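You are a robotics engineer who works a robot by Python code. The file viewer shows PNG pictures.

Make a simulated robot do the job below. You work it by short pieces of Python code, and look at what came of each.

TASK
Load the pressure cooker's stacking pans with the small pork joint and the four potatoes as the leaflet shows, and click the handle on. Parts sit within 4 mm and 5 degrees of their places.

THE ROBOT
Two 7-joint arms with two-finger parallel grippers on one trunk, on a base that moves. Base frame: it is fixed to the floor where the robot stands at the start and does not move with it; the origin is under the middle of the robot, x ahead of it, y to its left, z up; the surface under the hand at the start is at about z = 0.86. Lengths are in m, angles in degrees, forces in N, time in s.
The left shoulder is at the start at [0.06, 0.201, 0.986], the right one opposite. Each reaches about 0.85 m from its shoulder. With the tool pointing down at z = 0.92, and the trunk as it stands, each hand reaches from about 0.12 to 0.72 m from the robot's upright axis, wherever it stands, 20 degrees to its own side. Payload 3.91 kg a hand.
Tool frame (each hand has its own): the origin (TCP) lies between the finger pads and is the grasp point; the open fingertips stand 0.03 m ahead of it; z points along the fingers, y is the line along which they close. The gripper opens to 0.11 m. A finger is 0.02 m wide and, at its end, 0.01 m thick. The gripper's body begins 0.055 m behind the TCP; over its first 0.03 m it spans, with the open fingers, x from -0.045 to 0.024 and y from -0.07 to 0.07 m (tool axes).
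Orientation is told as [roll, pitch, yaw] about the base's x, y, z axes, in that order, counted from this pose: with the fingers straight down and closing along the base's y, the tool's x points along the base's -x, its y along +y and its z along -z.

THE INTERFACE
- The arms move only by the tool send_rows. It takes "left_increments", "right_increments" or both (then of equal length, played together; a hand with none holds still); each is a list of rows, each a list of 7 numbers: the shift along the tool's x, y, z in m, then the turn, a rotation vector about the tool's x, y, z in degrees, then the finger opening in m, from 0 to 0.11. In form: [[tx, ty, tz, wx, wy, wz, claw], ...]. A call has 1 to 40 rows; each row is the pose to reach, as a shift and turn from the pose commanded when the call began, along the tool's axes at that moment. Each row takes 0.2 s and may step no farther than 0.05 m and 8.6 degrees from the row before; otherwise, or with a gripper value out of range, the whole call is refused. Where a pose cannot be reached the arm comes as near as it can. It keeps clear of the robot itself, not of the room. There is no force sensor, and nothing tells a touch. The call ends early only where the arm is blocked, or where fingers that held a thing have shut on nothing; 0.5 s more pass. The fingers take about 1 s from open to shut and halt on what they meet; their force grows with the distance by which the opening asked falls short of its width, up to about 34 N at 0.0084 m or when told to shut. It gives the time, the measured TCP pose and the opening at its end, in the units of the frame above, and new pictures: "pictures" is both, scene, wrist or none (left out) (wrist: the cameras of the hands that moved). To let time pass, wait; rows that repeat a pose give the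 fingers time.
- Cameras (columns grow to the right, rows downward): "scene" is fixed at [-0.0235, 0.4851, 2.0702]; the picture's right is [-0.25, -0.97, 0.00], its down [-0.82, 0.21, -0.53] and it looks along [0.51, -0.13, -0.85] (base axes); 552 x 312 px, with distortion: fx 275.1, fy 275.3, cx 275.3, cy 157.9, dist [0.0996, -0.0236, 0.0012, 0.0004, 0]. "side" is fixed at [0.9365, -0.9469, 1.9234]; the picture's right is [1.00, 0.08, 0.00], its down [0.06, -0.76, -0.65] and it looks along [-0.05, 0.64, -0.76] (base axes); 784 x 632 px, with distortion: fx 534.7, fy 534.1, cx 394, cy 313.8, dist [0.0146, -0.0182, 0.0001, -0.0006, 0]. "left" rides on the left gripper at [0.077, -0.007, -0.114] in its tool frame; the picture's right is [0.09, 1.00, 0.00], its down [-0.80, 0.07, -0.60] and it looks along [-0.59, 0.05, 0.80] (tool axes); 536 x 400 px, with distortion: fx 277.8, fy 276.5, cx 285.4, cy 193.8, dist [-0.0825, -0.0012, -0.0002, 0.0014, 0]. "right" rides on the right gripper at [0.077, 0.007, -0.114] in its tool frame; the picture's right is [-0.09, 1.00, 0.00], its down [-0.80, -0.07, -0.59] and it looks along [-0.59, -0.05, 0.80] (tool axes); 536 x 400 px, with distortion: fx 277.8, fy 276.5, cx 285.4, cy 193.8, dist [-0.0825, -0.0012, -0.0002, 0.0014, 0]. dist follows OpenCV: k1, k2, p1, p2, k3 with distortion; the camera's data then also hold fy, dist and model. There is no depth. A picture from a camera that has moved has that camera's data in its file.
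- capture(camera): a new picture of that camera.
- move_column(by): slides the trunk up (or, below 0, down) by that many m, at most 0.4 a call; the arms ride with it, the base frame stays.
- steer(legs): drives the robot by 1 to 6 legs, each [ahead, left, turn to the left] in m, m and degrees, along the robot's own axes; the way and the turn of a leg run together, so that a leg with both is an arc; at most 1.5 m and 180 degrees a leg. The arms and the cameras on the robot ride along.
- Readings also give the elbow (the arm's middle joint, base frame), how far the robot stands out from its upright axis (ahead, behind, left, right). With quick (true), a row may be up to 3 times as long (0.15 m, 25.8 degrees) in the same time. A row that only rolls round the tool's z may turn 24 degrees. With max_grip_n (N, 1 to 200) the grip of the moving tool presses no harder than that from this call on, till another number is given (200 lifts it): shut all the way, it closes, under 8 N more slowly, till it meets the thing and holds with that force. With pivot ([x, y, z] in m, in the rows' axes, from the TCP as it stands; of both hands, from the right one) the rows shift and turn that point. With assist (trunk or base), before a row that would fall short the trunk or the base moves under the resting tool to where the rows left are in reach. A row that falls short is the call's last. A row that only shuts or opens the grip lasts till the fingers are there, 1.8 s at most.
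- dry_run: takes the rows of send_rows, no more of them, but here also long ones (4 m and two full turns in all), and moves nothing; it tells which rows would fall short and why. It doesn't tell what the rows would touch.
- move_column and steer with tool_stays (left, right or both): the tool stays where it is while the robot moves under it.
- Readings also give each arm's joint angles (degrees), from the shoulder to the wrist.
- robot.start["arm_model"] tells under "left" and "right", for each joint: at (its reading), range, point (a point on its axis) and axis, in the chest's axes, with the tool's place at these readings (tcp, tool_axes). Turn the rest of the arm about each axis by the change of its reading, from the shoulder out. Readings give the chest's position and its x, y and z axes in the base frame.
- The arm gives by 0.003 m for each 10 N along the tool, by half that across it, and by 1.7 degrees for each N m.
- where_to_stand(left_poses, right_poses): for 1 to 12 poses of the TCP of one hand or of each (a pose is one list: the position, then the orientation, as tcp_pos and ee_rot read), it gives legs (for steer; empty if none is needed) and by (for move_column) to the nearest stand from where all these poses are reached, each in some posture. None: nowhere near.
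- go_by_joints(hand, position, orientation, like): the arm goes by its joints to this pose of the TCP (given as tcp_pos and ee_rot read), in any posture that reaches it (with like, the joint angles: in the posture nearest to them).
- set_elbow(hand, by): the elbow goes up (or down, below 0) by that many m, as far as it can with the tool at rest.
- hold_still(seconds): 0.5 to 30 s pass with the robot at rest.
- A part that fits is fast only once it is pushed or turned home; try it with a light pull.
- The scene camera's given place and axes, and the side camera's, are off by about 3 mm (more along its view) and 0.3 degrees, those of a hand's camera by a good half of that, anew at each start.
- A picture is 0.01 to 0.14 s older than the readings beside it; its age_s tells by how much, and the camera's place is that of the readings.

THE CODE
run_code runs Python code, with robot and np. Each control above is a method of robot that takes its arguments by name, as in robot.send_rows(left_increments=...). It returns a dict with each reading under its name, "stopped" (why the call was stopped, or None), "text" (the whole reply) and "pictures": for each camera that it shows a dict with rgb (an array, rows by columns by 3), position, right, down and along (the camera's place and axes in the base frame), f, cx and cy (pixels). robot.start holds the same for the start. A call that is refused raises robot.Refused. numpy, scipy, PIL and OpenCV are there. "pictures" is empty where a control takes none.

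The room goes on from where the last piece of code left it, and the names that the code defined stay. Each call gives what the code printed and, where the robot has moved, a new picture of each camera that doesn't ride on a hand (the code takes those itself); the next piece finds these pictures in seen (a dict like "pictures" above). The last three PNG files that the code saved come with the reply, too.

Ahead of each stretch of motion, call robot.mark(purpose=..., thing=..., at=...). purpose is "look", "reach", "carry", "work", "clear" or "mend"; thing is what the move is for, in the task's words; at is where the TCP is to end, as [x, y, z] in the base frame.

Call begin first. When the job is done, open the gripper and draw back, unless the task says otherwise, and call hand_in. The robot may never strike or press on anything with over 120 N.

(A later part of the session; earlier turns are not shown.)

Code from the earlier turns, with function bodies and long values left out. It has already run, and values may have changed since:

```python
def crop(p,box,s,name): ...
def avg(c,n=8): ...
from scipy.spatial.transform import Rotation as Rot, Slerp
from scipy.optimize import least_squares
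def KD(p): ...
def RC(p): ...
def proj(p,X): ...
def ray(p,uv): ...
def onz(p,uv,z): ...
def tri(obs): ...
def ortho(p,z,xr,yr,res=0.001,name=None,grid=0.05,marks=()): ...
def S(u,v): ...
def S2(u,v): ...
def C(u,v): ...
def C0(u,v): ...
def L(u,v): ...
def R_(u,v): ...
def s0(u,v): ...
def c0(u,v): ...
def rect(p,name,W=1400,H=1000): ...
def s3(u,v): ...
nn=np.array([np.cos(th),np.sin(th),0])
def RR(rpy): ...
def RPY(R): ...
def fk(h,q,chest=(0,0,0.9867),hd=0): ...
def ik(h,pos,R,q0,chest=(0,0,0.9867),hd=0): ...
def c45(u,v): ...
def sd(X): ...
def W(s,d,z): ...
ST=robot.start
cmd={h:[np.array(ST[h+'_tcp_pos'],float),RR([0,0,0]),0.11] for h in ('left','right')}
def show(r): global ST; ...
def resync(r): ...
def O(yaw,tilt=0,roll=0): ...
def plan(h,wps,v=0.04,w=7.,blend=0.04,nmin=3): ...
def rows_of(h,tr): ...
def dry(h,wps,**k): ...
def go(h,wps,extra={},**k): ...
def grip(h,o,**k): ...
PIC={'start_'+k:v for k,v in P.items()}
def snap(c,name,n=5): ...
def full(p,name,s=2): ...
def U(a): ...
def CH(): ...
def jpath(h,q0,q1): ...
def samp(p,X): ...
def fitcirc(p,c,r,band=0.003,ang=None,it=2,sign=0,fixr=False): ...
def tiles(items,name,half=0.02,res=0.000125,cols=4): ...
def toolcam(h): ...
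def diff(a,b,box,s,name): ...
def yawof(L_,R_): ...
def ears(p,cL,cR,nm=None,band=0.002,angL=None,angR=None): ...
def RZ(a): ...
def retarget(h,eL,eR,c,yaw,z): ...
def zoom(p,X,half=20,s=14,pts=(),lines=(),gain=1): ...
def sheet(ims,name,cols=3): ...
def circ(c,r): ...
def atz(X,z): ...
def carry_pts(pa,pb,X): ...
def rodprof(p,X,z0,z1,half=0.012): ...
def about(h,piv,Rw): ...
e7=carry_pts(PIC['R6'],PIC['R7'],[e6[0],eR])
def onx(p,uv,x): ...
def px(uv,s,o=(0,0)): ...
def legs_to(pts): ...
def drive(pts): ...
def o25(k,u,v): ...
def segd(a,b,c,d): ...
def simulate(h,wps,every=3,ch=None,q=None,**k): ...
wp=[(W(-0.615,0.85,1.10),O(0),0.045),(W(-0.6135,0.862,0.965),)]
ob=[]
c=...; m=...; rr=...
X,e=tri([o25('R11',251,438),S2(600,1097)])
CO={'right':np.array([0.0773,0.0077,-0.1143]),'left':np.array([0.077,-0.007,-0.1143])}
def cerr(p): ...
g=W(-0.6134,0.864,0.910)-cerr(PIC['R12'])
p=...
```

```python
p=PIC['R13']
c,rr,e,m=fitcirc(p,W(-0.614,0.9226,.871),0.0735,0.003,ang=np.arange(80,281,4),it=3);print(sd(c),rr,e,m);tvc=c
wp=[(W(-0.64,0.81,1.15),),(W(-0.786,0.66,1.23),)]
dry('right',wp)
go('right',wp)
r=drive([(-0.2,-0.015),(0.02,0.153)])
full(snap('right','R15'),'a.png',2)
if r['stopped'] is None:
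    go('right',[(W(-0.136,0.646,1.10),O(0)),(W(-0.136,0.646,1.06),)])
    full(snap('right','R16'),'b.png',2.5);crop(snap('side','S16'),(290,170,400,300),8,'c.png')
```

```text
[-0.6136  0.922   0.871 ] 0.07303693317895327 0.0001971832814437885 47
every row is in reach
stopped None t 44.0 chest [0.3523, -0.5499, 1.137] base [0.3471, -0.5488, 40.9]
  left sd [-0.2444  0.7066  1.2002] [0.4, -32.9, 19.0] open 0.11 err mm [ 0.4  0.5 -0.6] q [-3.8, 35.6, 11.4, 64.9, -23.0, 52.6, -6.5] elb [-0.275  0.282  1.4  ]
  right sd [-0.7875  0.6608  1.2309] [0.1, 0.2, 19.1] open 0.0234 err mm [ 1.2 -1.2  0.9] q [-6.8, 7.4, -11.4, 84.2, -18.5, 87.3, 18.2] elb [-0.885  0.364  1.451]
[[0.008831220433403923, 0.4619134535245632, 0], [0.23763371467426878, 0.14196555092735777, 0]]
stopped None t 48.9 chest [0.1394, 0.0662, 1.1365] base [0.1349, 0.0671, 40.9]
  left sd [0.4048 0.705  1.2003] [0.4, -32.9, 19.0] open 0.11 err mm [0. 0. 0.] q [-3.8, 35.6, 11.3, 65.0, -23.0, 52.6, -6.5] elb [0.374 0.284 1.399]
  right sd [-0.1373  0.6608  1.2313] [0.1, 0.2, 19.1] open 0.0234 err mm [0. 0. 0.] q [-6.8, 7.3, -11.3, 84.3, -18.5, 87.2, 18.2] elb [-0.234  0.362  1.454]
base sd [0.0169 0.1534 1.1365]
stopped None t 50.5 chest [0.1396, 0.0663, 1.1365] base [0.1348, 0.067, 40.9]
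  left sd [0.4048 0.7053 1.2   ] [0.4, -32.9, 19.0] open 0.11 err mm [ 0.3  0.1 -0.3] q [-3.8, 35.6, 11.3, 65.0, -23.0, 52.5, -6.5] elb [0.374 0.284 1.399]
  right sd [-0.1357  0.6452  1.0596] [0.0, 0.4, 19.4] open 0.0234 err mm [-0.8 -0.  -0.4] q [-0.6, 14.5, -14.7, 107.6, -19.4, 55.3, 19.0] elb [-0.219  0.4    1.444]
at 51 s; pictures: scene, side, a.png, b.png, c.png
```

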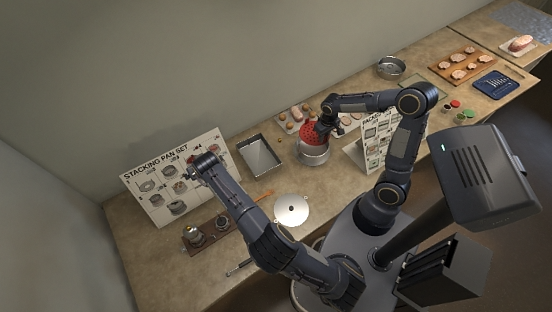

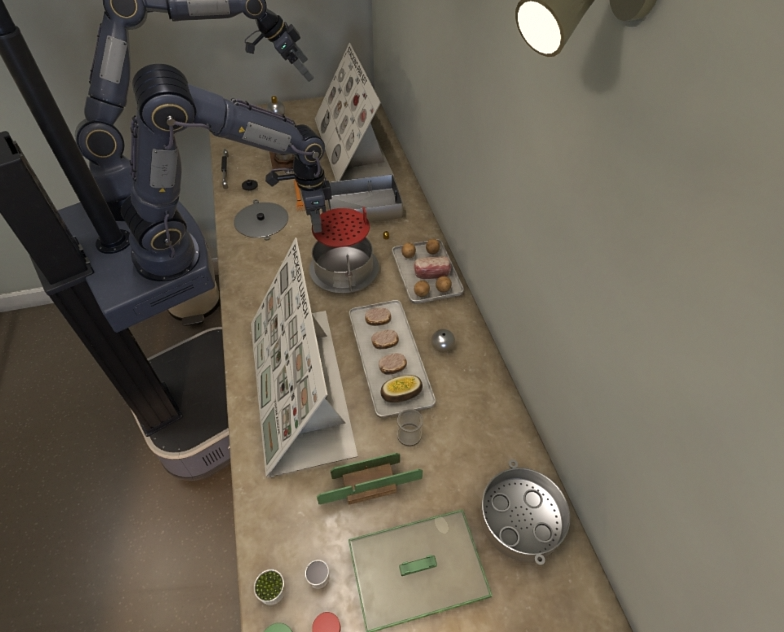

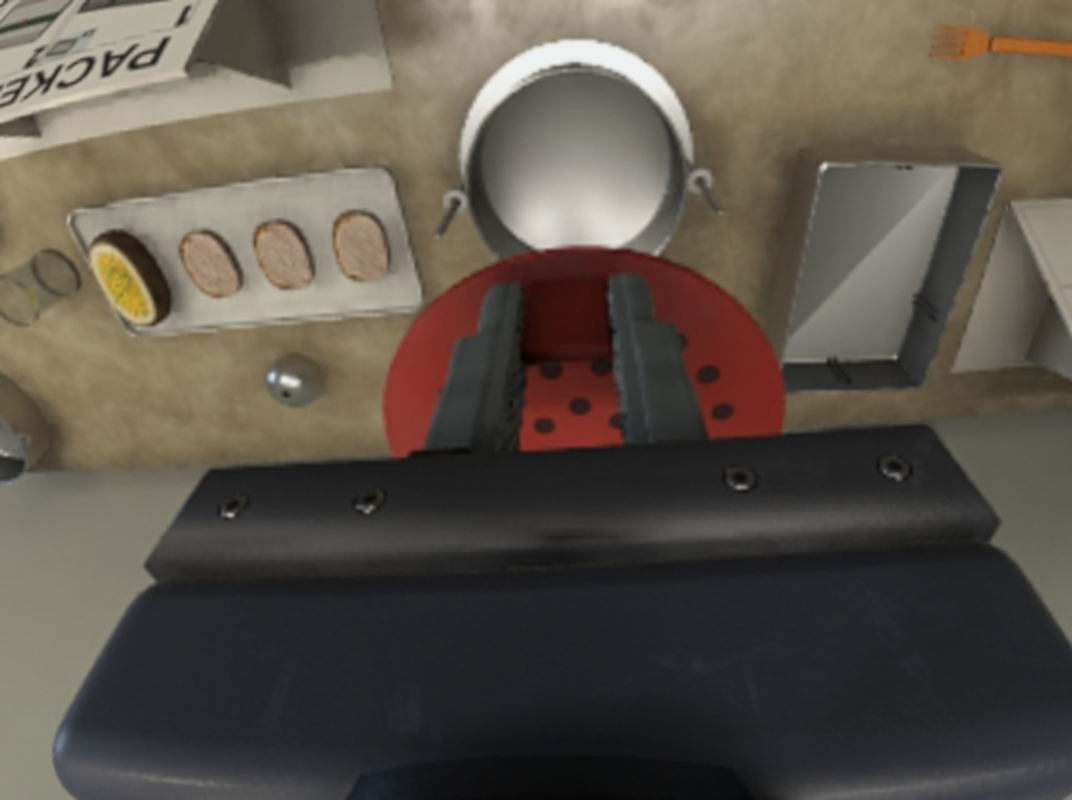

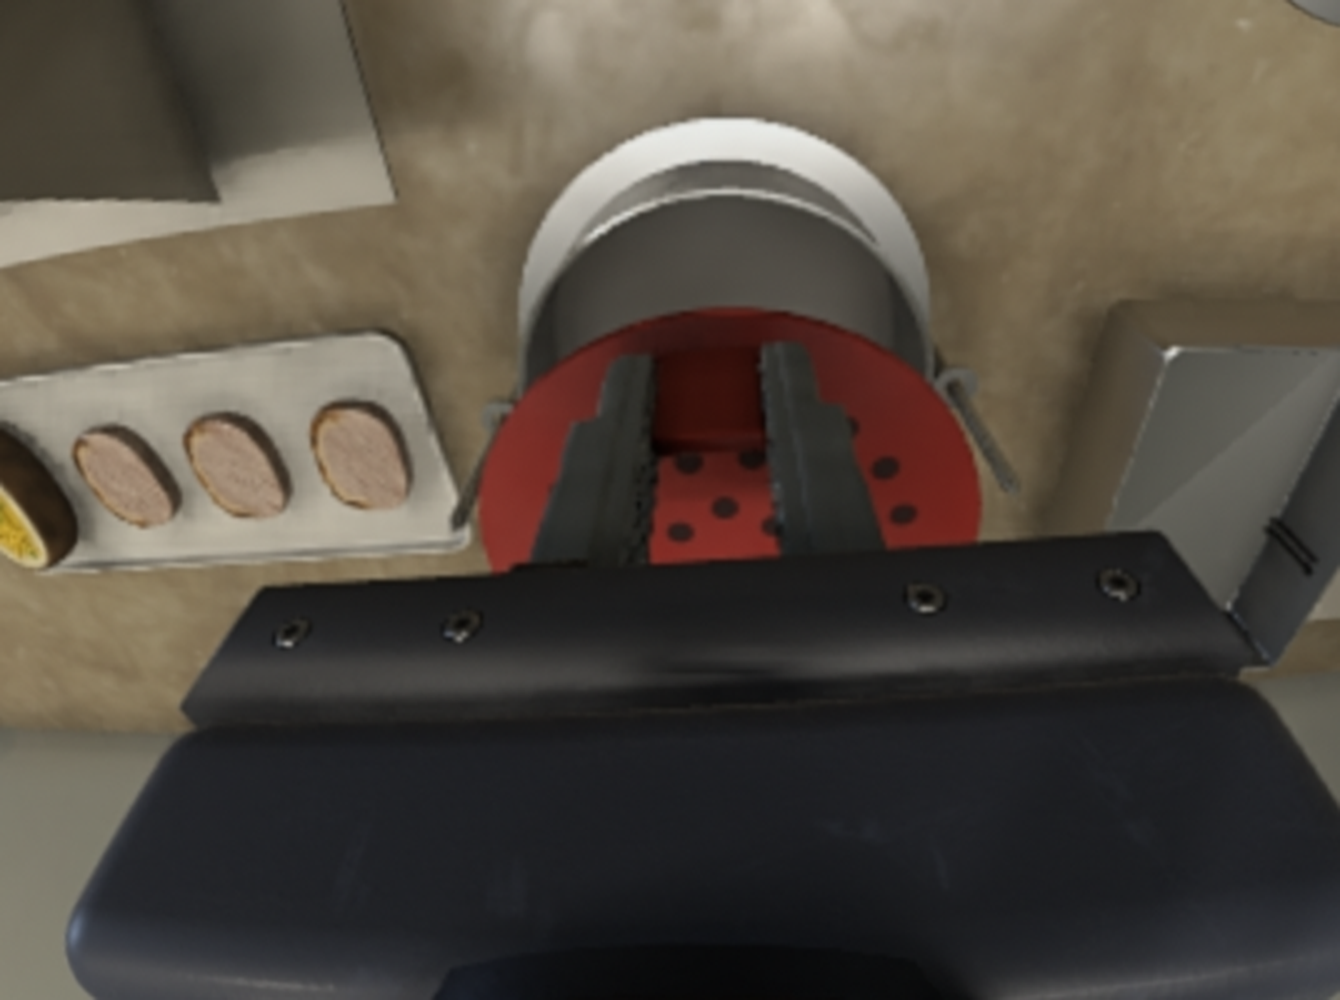

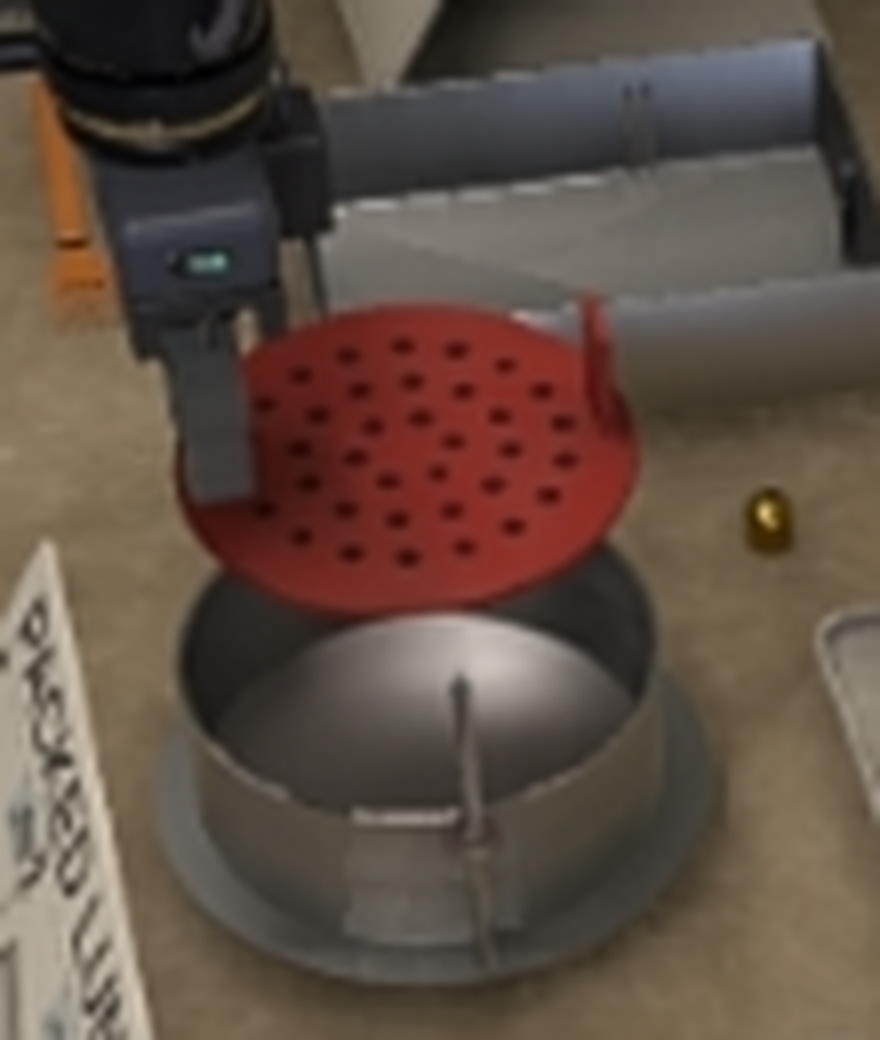

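```python
p=PIC['R16'];t16=carry_pts(PIC['R13'],p,tvc);print('trivet',sd(t16),'cerr',sd(cerr(p)),sd(cerr(PIC['R13'])))
rc=W(-0.136,0.704,0)
for k,an in (('R16',np.arange(110,251,3)),('R15',np.arange(100,261,3)),('R10',np.arange(40,150,3))):
    c,rr,e,m=fitcirc(PIC[k],atz(rc,0.871),0.096,0.003,ang=an,it=3);print(k,'plate',sd(c),rr,e,m)
for k,an in (('R16',np.arange(110,251,3)),('R15',np.arange(40,321,3)),('R10',np.arange(-140,150,3))):
    c,rr,e,m=fitcirc(PIC[k],atz(rc,0.934),0.0792,0.002,ang=an,it=3,sign=1);print(k,'rim',sd(c),rr,e,m)
for k in ('R15','R10'): ears(PIC[k],atz(e7[0],0.934),atz(e7[1],0.934))
sheet([zoom(PIC[k],atz(e,0.98),20,10,[atz(e,z) for z in (0.934,0.97,1.0)],[],1.5) for k in ('R15','R16','R10') for e in e7],'a.png',2)
```

```text
trivet [-0.136   0.7037  1.0186] cerr [-0.0001  0.0005 -0.0009] [-0.0005  0.0015  0.0019]
R16 plate [-0.1364  0.7051  0.871 ] 0.09588252141990769 0.00017877977665416156 47
R15 plate [-0.1372  0.7063  0.871 ] 0.09651197195281208 0.00023310499487570746 54
R10 plate [-0.1357  0.7059  0.871 ] 0.09614483352225685 0.00014168346900300666 34
R16 rim [-0.1365  0.7019  0.934 ] 0.07746300403748578 0.00018169924719038666 47
R15 rim [-0.1367  0.7062  0.934 ] 0.0808020721107423 0.00047242280896638705 72
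R10 rim [-0.1365  0.7038  0.934 ] 0.07897883129397217 0.0003303300032237305 75
  ear [-0.047  0.706  0.934] 0.0091 0.0002 54
  ear [-0.228   0.7057  0.934 ] 0.0093 0.0002 49
  centre [-0.1375  0.7059  0.934 ] span 0.1809884403004223 yaw -0.10974502058620586
  ear [-0.0461  0.7052  0.934 ] 0.0093 0.00024 53
  ear [-0.2277  0.7052  0.934 ] 0.0089 0.00028 52
  centre [-0.1369  0.7052  0.934 ] span 0.18150402208771957 yaw -0.016010535824916735
at 51 s; pictures: a.png
```

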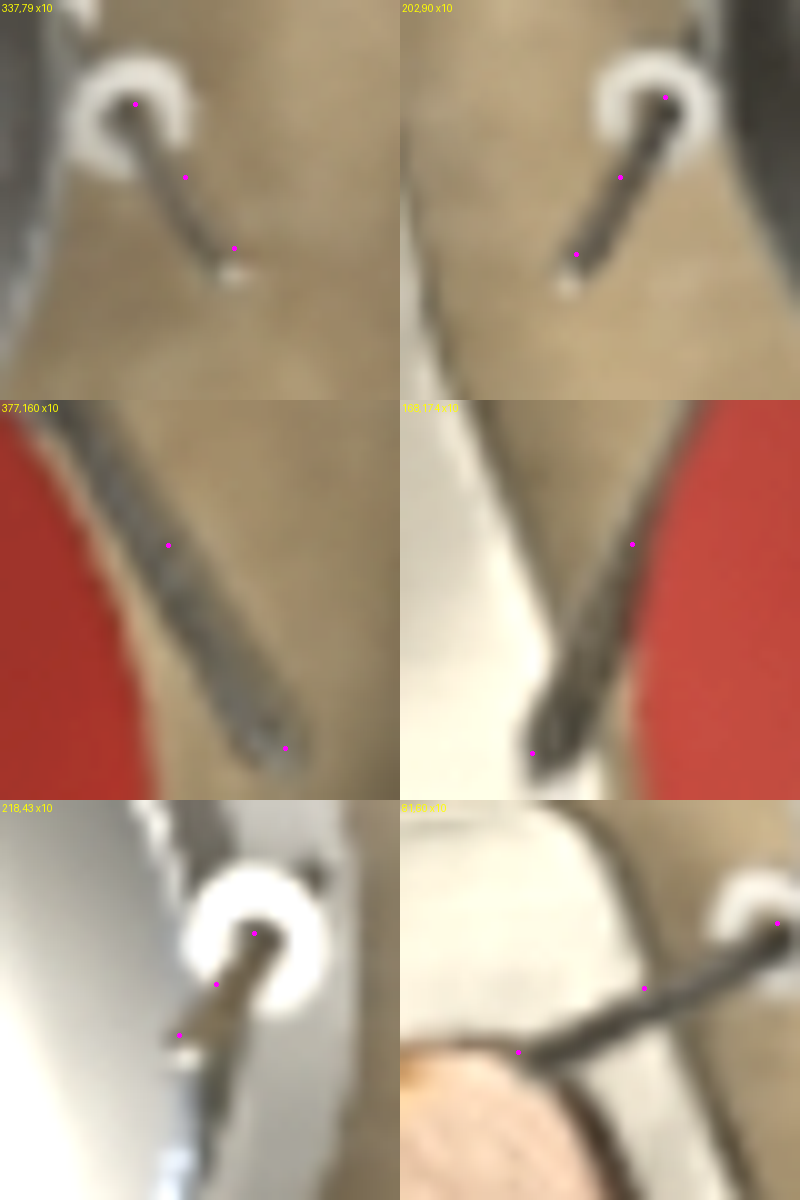

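```python
rc=W(-0.1366,0.705,0)
g=W(-0.1366,0.6472,0.9248)
go('right',[(atz(g,1.0),O(-0.2,0.4)),(g,)],v=0.025)
p=snap('right','R17');full(p,'a.png',2);print(sd(carry_pts(PIC['R13'],p,tvc)),sd(cerr(p)))
robot.mark(purpose='clear',thing='red trivet',at=atz(g,1.06).tolist())
grip('right',0.033)
p=snap('right','R18');full(p,'b.png',2);crop(snap('side','S18'),(290,170,400,300),8,'c.png')
```

```text
stopped None t 52.5 chest [0.1397, 0.0664, 1.1365] base [0.1348, 0.067, 40.9]
  left sd [0.4048 0.7052 1.2001] [0.4, -32.9, 19.0] open 0.11 err mm [ 0.2  0.1 -0.2] q [-3.8, 35.5, 11.3, 65.1, -23.0, 52.5, -6.5] elb [0.374 0.284 1.399]
  right sd [-0.1348  0.6455  0.924 ] [-0.2, -0.4, 19.2] open 0.0234 err mm [-2.2  1.2 -0.8] q [5.7, 32.2, -16.8, 112.8, -20.6, 30.3, 19.7] elb [-0.189  0.49   1.4  ]
[-0.1372  0.7046  0.8852] [-0.0006 -0.0008 -0.0002]
stopped None t 53.3 chest [0.1396, 0.0664, 1.1365] base [0.1348, 0.067, 40.9]
  left sd [0.4049 0.7053 1.2001] [0.4, -32.9, 19.0] open 0.11 err mm [ 0.2  0.2 -0.2] q [-3.8, 35.5, 11.3, 65.0, -23.0, 52.5, -6.5] elb [0.374 0.284 1.399]
  right sd [-0.1347  0.646   0.9244] [-0.2, -0.3, 19.2] open 0.0335 err mm [-1.7  1.4 -0.4] q [5.8, 32.2, -16.7, 112.6, -20.5, 30.5, 19.6] elb [-0.19   0.49   1.398]
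at 53 s; pictures: scene, side, a.png, b.png, c.png
```

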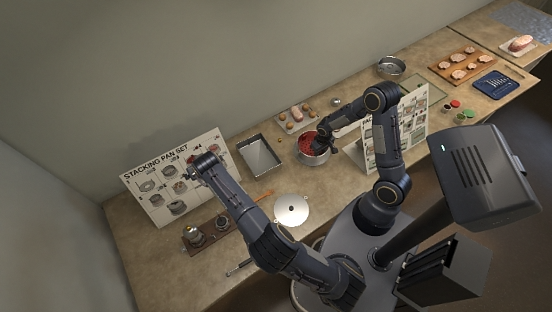

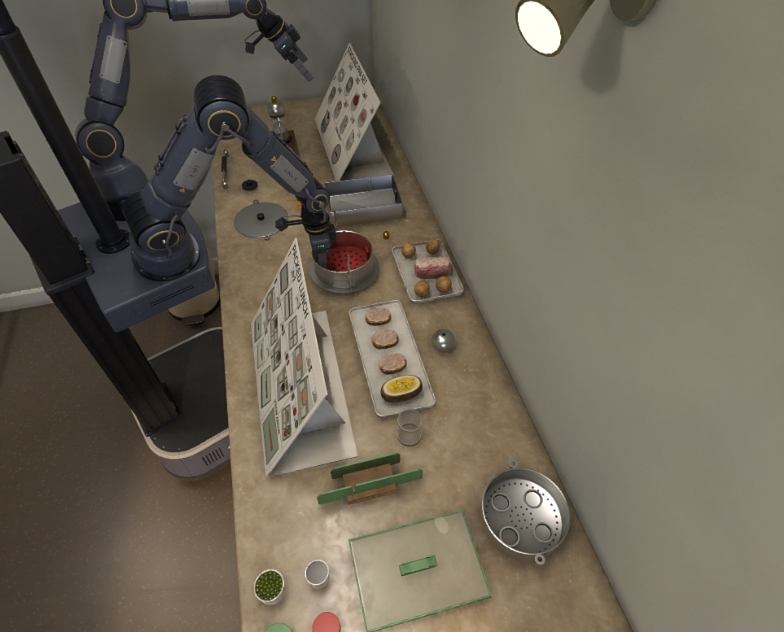

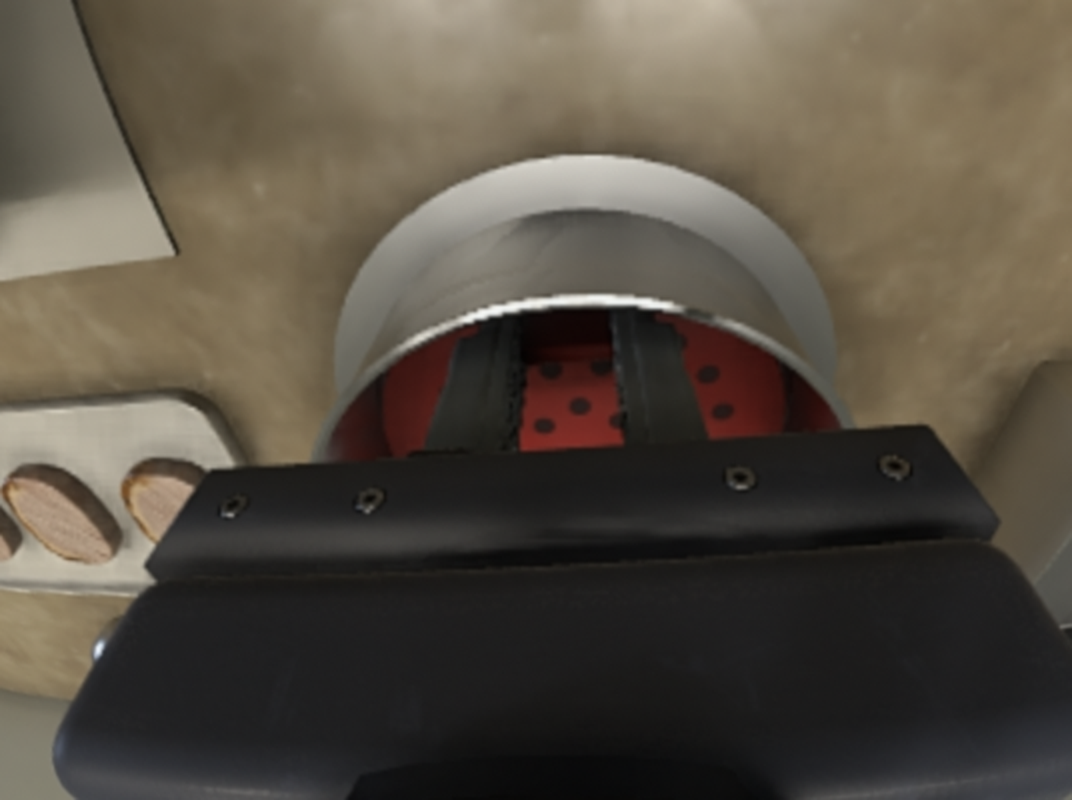

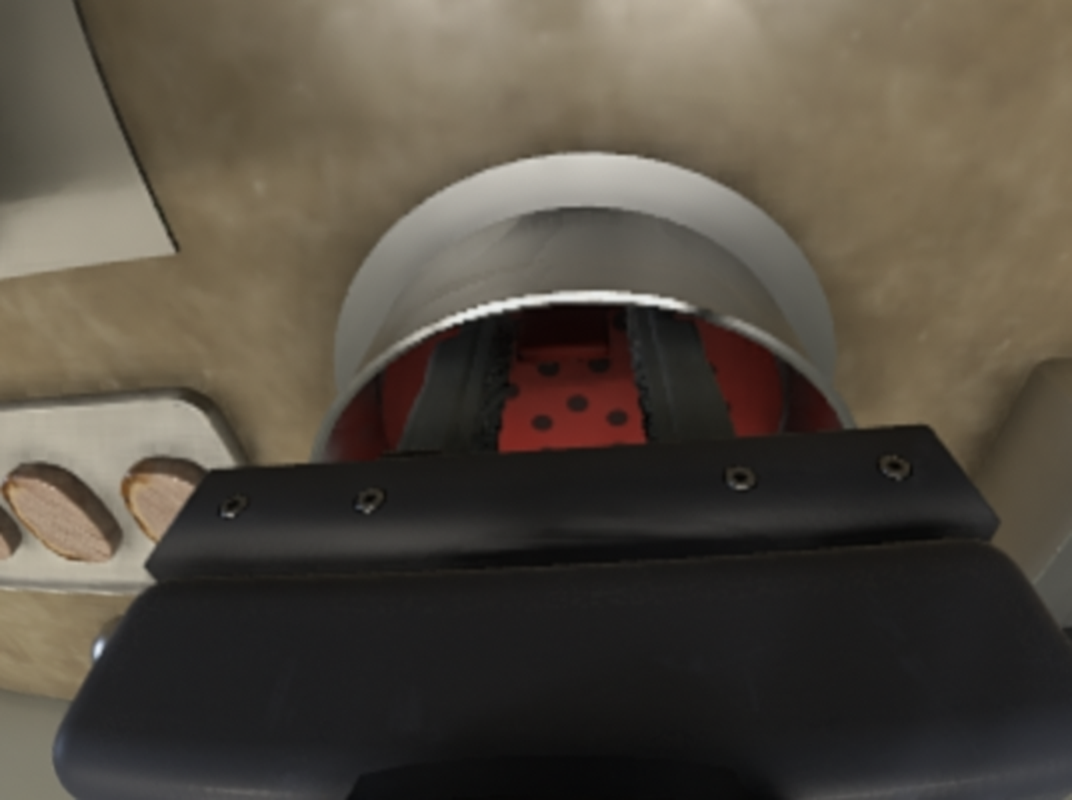

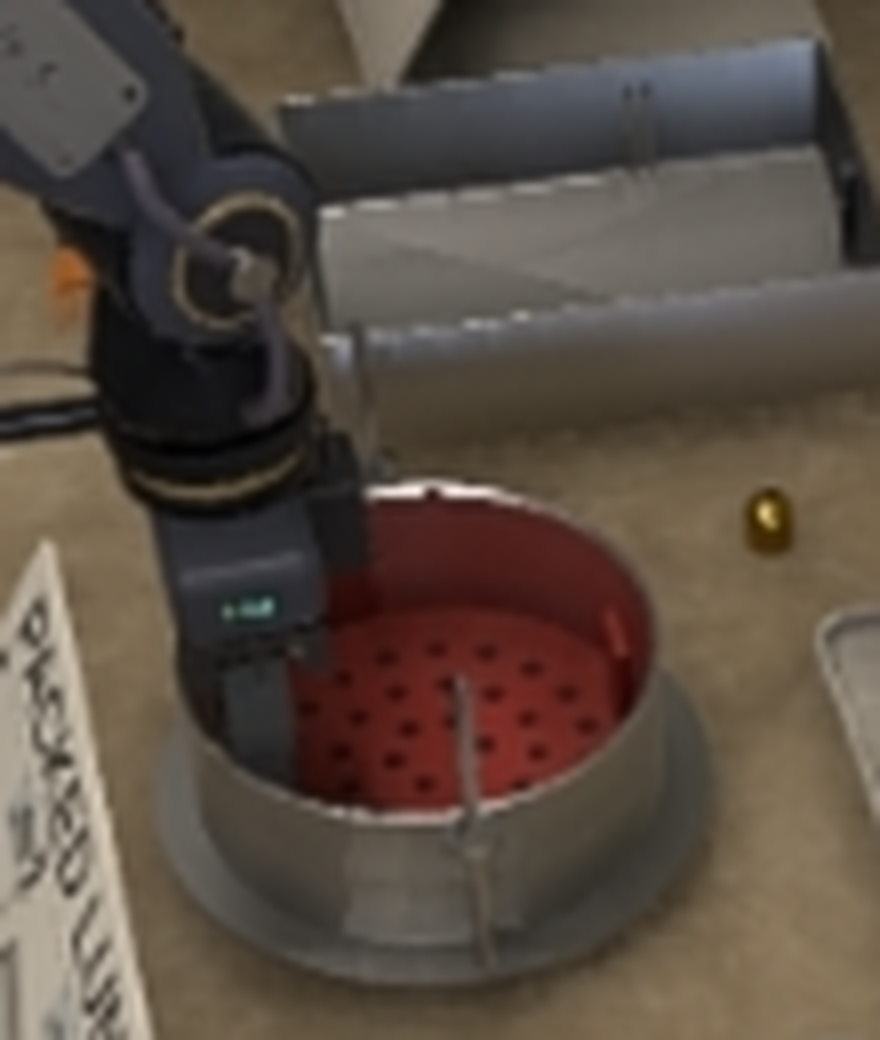

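```python
go('right',[(atz(g,0.99),),(W(-0.14,0.675,1.07),O(0,2),0.05)],blend=0.02)
p=snap('right','R19');full(p,'a.png',2.5);snap('side','S19');snap('scene','C19')
pk=W(-0.205,0.932,0.885)
sheet([zoom(PIC[k],pk,h_,s_,[pk]) for k,h_,s_ in (('R10',36,6),('R11',36,6),('L11',36,6),('S19',27,8),('start_scene',18,12),('R1',36,6))],'b.png',3)
ortho(p,0.884,(rc[0]-.1,rc[0]+.1),(rc[1]-.1,rc[1]+.1),0.00025,'c.png',0,[(rc[0],rc[1],0.0735),(rc[0],rc[1],0.016),(rc[0],rc[1],0.034),(rc[0],rc[1],0.052),rc[:2]])
```

```text
stopped None t 55.3 chest [0.1395, 0.0663, 1.1365] base [0.1348, 0.067, 40.9]
  left sd [0.4048 0.7052 1.2001] [0.4, -32.9, 19.0] open 0.11 err mm [ 0.2  0.1 -0.2] q [-3.8, 35.6, 11.3, 65.0, -23.0, 52.6, -6.5] elb [0.374 0.284 1.399]
  right sd [-0.1386  0.6734  1.0696] [-0.4, -2.0, 19.2] open 0.0507 err mm [-1.9  0.8 -0.4] q [-0.1, 16.3, -15.0, 102.6, -19.1, 55.9, 17.5] elb [-0.214  0.413  1.44 ]
at 55 s; pictures: scene, side, a.png, b.png, c.png
```

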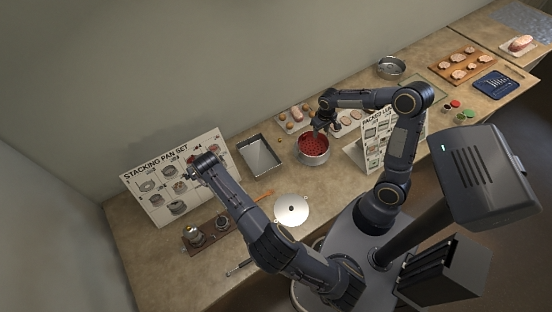

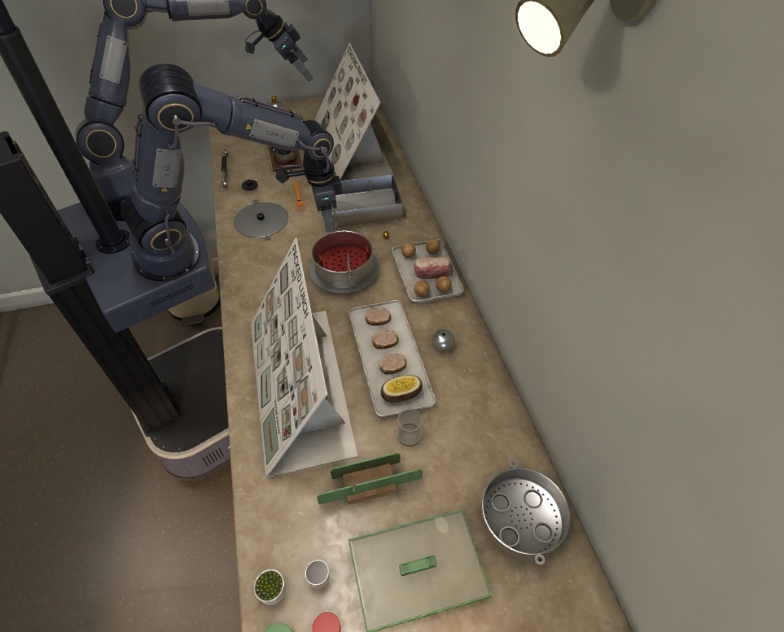

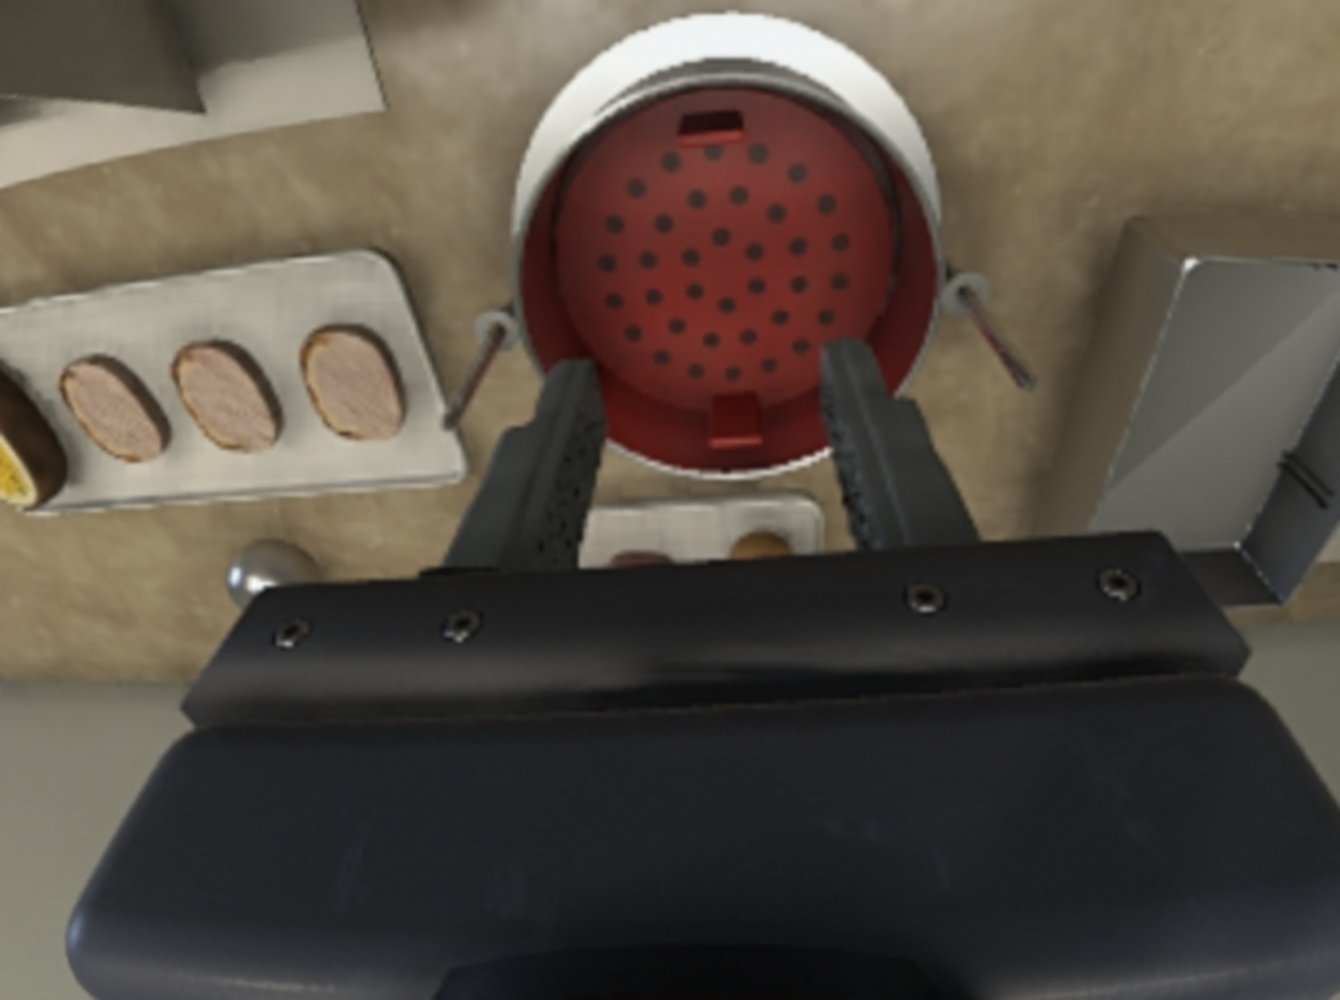

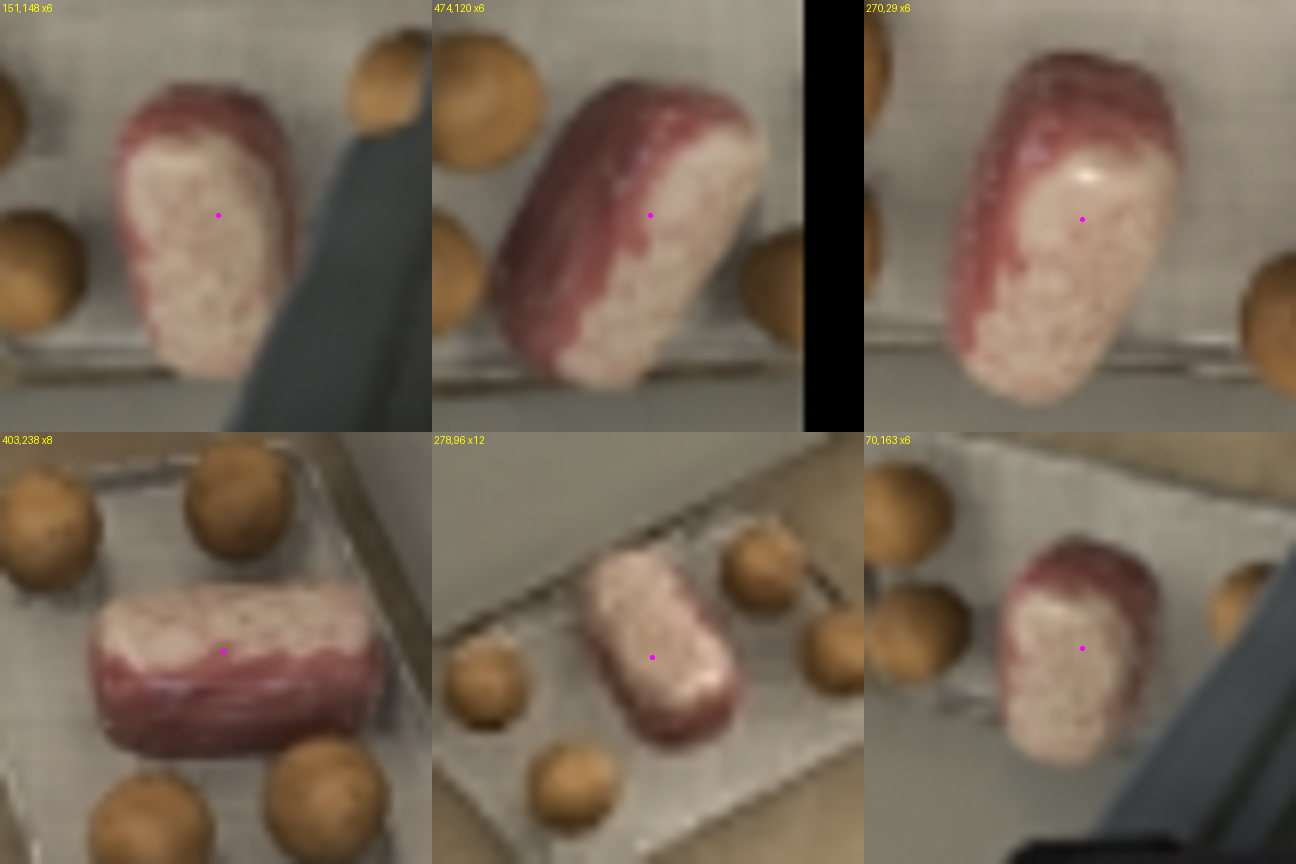

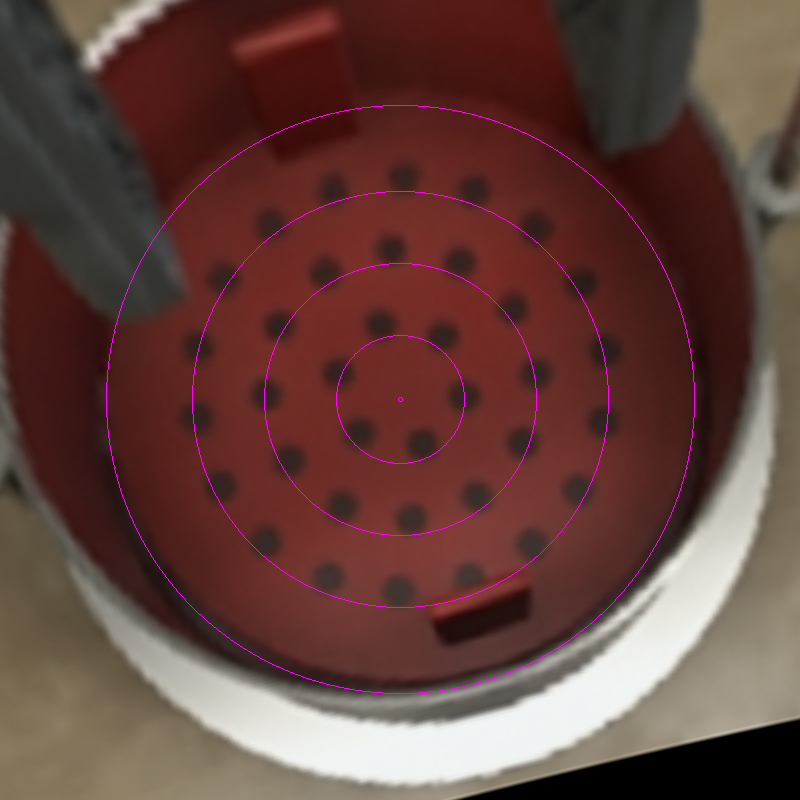

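```python
def holes(p,c,yaw0=None):
    res=0.0005;h=0.07
    im=np.array(ortho(p,c[2],(c[0]-h,c[0]+h),(c[1]-h,c[1]+h),res,None,0)).astype(float)
    red=im[...,0]
    from scipy.ndimage import gaussian_laplace,maximum_filter
    L_=gaussian_laplace(red,4.5);mx=(L_==maximum_filter(L_,15))&(L_>0.15)
    rr,cc=np.nonzero(mx);return np.c_[c[0]+h-rr*res,c[1]+h-cc*res]
def fitholes(p,c):
    H=holes(p,c);rad=np.array([0.016,0.034,0.052]);x=np.r_[c[:2],1]
    for sc in (0.002,0.0005):
        f=least_squares(lambda x:np.min(np.abs(np.linalg.norm(H-x[:2],axis=1)[:,None]-rad*x[2]),1),x,loss='cauchy',f_scale=sc,x_scale=[.001,.001,.02]);x=f.x
    return np.r_[x[:2],c[2]],round(x[2],4),(f.fun<0.0007).sum()
for ks,c0_ in ((('R19','S19','C19'),atz(rc,0.884)+[0.002,0,0]),(('R11','R12','L11','S11'),W(-0.614,0.9226,0.871))):
    ob=[]
    for k in ks:
        c,s_,n=fitholes(PIC[k],c0_);print(k,sd(c),s_,n);ob.append((PIC[k],proj(PIC[k],c)))
    X,e=tri(ob);print('  ',sd(X),e)
p=PIC['R19'];print(sd(cerr(p)),Rot.from_matrix(RC(p)@p['cmd'][1]).as_rotvec(degrees=True))
ears(p,atz(e7[0],0.934),atz(e7[1],0.934),band=0.003)
for k in ('R19','S19','C19'):
    c,rr,e,m=fitcirc(PIC[k],atz(rc,0.934),0.0805,0.004,it=3);print(k,'rim',sd(c),rr,e,m)
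c,rr,e,m=fitcirc(p,atz(rc,0.871),0.096,0.004,ang=np.arange(105,256,3),it=3);print('plate',sd(c),rr,e,m)
c,rr,e,m=fitcirc(p,atz(rc,0.884)+[.003,0,0],0.073,0.002,it=3,sign=-1);print('disc',sd(c),rr,e,m)
```

```text
R19 [-0.138   0.7087  0.884 ] 0.9919 35
S19 [-0.1401  0.7034  0.884 ] 0.9932 24
C19 [-0.1376  0.7041  0.884 ] 1.0014 19
   [-0.1383  0.7056  0.8833] [array([-0.5, -2.9]), array([ 0.7, -0.4]), array([-0.1, -0.2])]
R11 [-0.6142  0.9246  0.871 ] 0.996 34
R12 [-0.614   0.9243  0.871 ] 0.992 26
L11 [-0.617   0.9261  0.871 ] 1.0082 32
S11 [-0.6144  0.9211  0.871 ] 0.9978 36
   [-0.6144  0.9224  0.8734] [array([-0.1, -0.4]), array([-0.5, -0.2]), array([-0.3, -0.7]), array([ 0.6, -0.7])]
[ 0.0003 -0.0006 -0.0007] [ 27.5174  30.3656 -91.3513]
  ear [-0.0469  0.7054  0.934 ] 0.0091 0.00031 49
  ear [-0.2273  0.7055  0.934 ] 0.0092 0.0003 46
  centre [-0.1371  0.7054  0.934 ] span 0.18039492694647705 yaw 0.0184939382361001
R19 rim [-0.137   0.7037  0.934 ] 0.07867016516782403 0.0005106937131693703 52
S19 rim [-0.1399  0.6999  0.934 ] 0.07878230091150357 0.0005996505130891547 60
C19 rim [-0.1374  0.7     0.934 ] 0.07788419226100693 0.0005875909405224922 54
plate [-0.1367  0.7061  0.871 ] 0.09634120231260465 0.00013784560270434232 51
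disc [-0.1382  0.7085  0.884 ] 0.07341585285710439 0.0002601675322385852 54
at 55 s; pictures: none, as the robot has not moved
```

```python
for k in ('start_side','S10','S19'):
    c,rr,e,m=fitcirc(PIC[k],atz(rc,0.871)-0.003*nn,0.0965,0.004,ang=np.arange(170,371,3),it=3,fixr=True);print(k,'plate',sd(c),rr,e,m)
p=PIC['R19']
print('tab bases',sd(onz(p,px([(683,116),(739,111),(712,395),(756,392)],2.5),0.884)))
print('tab tops',sd(onz(p,px([(679,141),(745,134),(711,443),(762,439)],2.5),0.9225)))
p=PIC['R18']
H18=onz(p,px([(548,370),(598,366),(577,403),(542,423),(618,418)],2),0.884);print(sd(H18))
H19=onz(PIC['R19'],px([(697,199),(738,195),(721,237),(691,258),(754,252)],2.5),0.884);print(sd(H19))
c,rr,e,m=fitcirc(p,atz(rc,0.871),0.096,0.004,ang=np.arange(105,256,3),it=3);print('plate',sd(c),rr,e,m)
```

```text
start_side plate [-0.1398  0.701   0.871 ] 0.0965 0.00027686852264698775 64
S10 plate [-0.1403  0.7017  0.871 ] 0.0965 0.00048700574502691385 67
S19 plate [-0.1401  0.7015  0.871 ] 0.0965 0.0003949887531407431 66
tab bases [[-0.1489  0.6435  0.884 ]
 [-0.1271  0.6436  0.884 ]
 [-0.1489  0.7716  0.884 ]
 [-0.1271  0.7717  0.884 ]]
tab tops [[-0.149   0.6449  0.9225]
 [-0.1261  0.6446  0.9225]
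 [-0.1494  0.7737  0.9225]
 [-0.1263  0.7735  0.9225]]
[[-0.1466  0.6753  0.884 ]
 [-0.1296  0.6751  0.884 ]
 [-0.1379  0.6904  0.884 ]
 [-0.1514  0.6987  0.884 ]
 [-0.1237  0.6986  0.884 ]]
[[-0.1467  0.6761  0.884 ]
 [-0.1296  0.6759  0.884 ]
 [-0.1381  0.693   0.884 ]
 [-0.1519  0.7012  0.884 ]
 [-0.1243  0.7009  0.884 ]]
plate [-0.1364  0.7035  0.871 ] 0.09515691717062856 0.000124991272569909 46
at 55 s; pictures: none, as the robot has not moved
```

```python
g=W(-0.1375,0.6492,0.926)
robot.mark(purpose='mend',thing='red trivet',at=(g+W(0.0013,-0.0026,0)).tolist())
go('right',[(atz(g,0.99),O(-0.2,0.1),0.034),(g,)],v=0.03,blend=0.02)
p=snap('right','R20');full(p,'a.png',2)
grip('right',0.0)
p=snap('right','R21')
g2=g+W(0.0013,-0.0026,0)
h='right';Rg=cmd[h][1]
tr=[(g+[0,0,0.002],Rg,0),((g+g2)/2+[0,0,0.003],Rg,0),(g2+[0,0,0.002],Rg,0),(g2,Rg,0)]
r=robot.send_rows(right_increments=rows_of(h,tr));cmd[h]=list(tr[-1]);show(r)
p=snap('right','R22');full(p,'b.png',2)
def blob(p,X,rad=0.0045):
    X=np.array(X,float)
    for _ in range(4):
        a,b=np.meshgrid(np.linspace(-rad,rad,31),np.linspace(-rad,rad,31));G=X+np.stack([a,b,0*a],-1)
        I=samp(p,G)[...,0];w=np.maximum((I.max()+I.min())/2-I,0)*(a*a+b*b<rad*rad);X=(G*w[...,None]).sum((0,1))/w.sum()
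    return X
for k in ('R18','R19','R20','R21','R22'):
    p=PIC[k];H=np.array([blob(p,x) for x in H18[2:]]);cen=H[1]+H[2]-H[0]
    c,rr,e,m=fitcirc(p,atz(rc,0.871),0.096,0.004,ang=np.arange(105,256,3),it=3)
    print(k,sd(cen),sd(c),round(rr,4),(sd(cen-c)*1000).round(1))
```

```text
stopped None t 57.0 chest [0.1397, 0.0664, 1.1365] base [0.1348, 0.067, 40.9]
  left sd [0.4048 0.7052 1.2001] [0.4, -32.9, 19.0] open 0.11 err mm [ 0.2  0.1 -0.2] q [-3.8, 35.5, 11.3, 65.1, -23.0, 52.5, -6.5] elb [0.374 0.284 1.399]
  right sd [-0.1368  0.648   0.9248] [-0.1, 0.0, 19.1] open 0.0337 err mm [-1.3  0.3 -1.2] q [6.1, 32.3, -16.8, 112.1, -19.7, 31.1, 18.6] elb [-0.189  0.491  1.399]
stopped None t 57.8 chest [0.1396, 0.0664, 1.1364] base [0.1348, 0.067, 40.9]
  left sd [0.4048 0.7052 1.2001] [0.4, -32.9, 19.0] open 0.11 err mm [ 0.2  0.1 -0.2] q [-3.8, 35.5, 11.3, 65.0, -23.0, 52.6, -6.5] elb [0.374 0.284 1.399]
  right sd [-0.1371  0.6476  0.9252] [-0.1, 0.0, 19.1] open 0.0234 err mm [-1.6 -0.1 -0.8] q [6.1, 32.2, -16.7, 112.2, -19.7, 31.2, 18.5] elb [-0.191  0.492  1.397]
stopped None t 59.0 chest [0.1396, 0.0664, 1.1365] base [0.1348, 0.067, 40.9]
  left sd [0.4048 0.7052 1.2002] [0.4, -32.9, 19.0] open 0.11 err mm [ 0.2  0.1 -0.1] q [-3.8, 35.5, 11.3, 65.1, -23.0, 52.5, -6.5] elb [0.374 0.284 1.399]
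  right sd [-0.1362  0.6448  0.9253] [-0.1, 0.0, 19.1] open 0.0234 err mm [-1.6 -0.6 -0.7] q [5.7, 32.2, -16.9, 112.5, -19.7, 31.0, 18.9] elb [-0.188  0.491  1.399]
R18 [-0.1375  0.7062  0.884 ] [-0.1364  0.7035  0.871 ] 0.0952 [-1.1  2.7 13. ]
R19 [-0.1381  0.7085  0.884 ] [-0.1367  0.7061  0.871 ] 0.0963 [-1.3  2.4 13. ]
R20 [-0.1363  0.7054  0.884 ] [-0.1352  0.7024  0.871 ] 0.0953 [-1.1  3.  13. ]
R21 [-0.1345  0.7066  0.884 ] [-0.1352  0.7025  0.871 ] 0.0954 [ 0.7  4.1 13. ]
R22 [-0.1331  0.7063  0.884 ] [-0.1357  0.7041  0.871 ] 0.0954 [ 2.6  2.3 13. ]
at 59 s; pictures: scene, side, a.png, b.png
```

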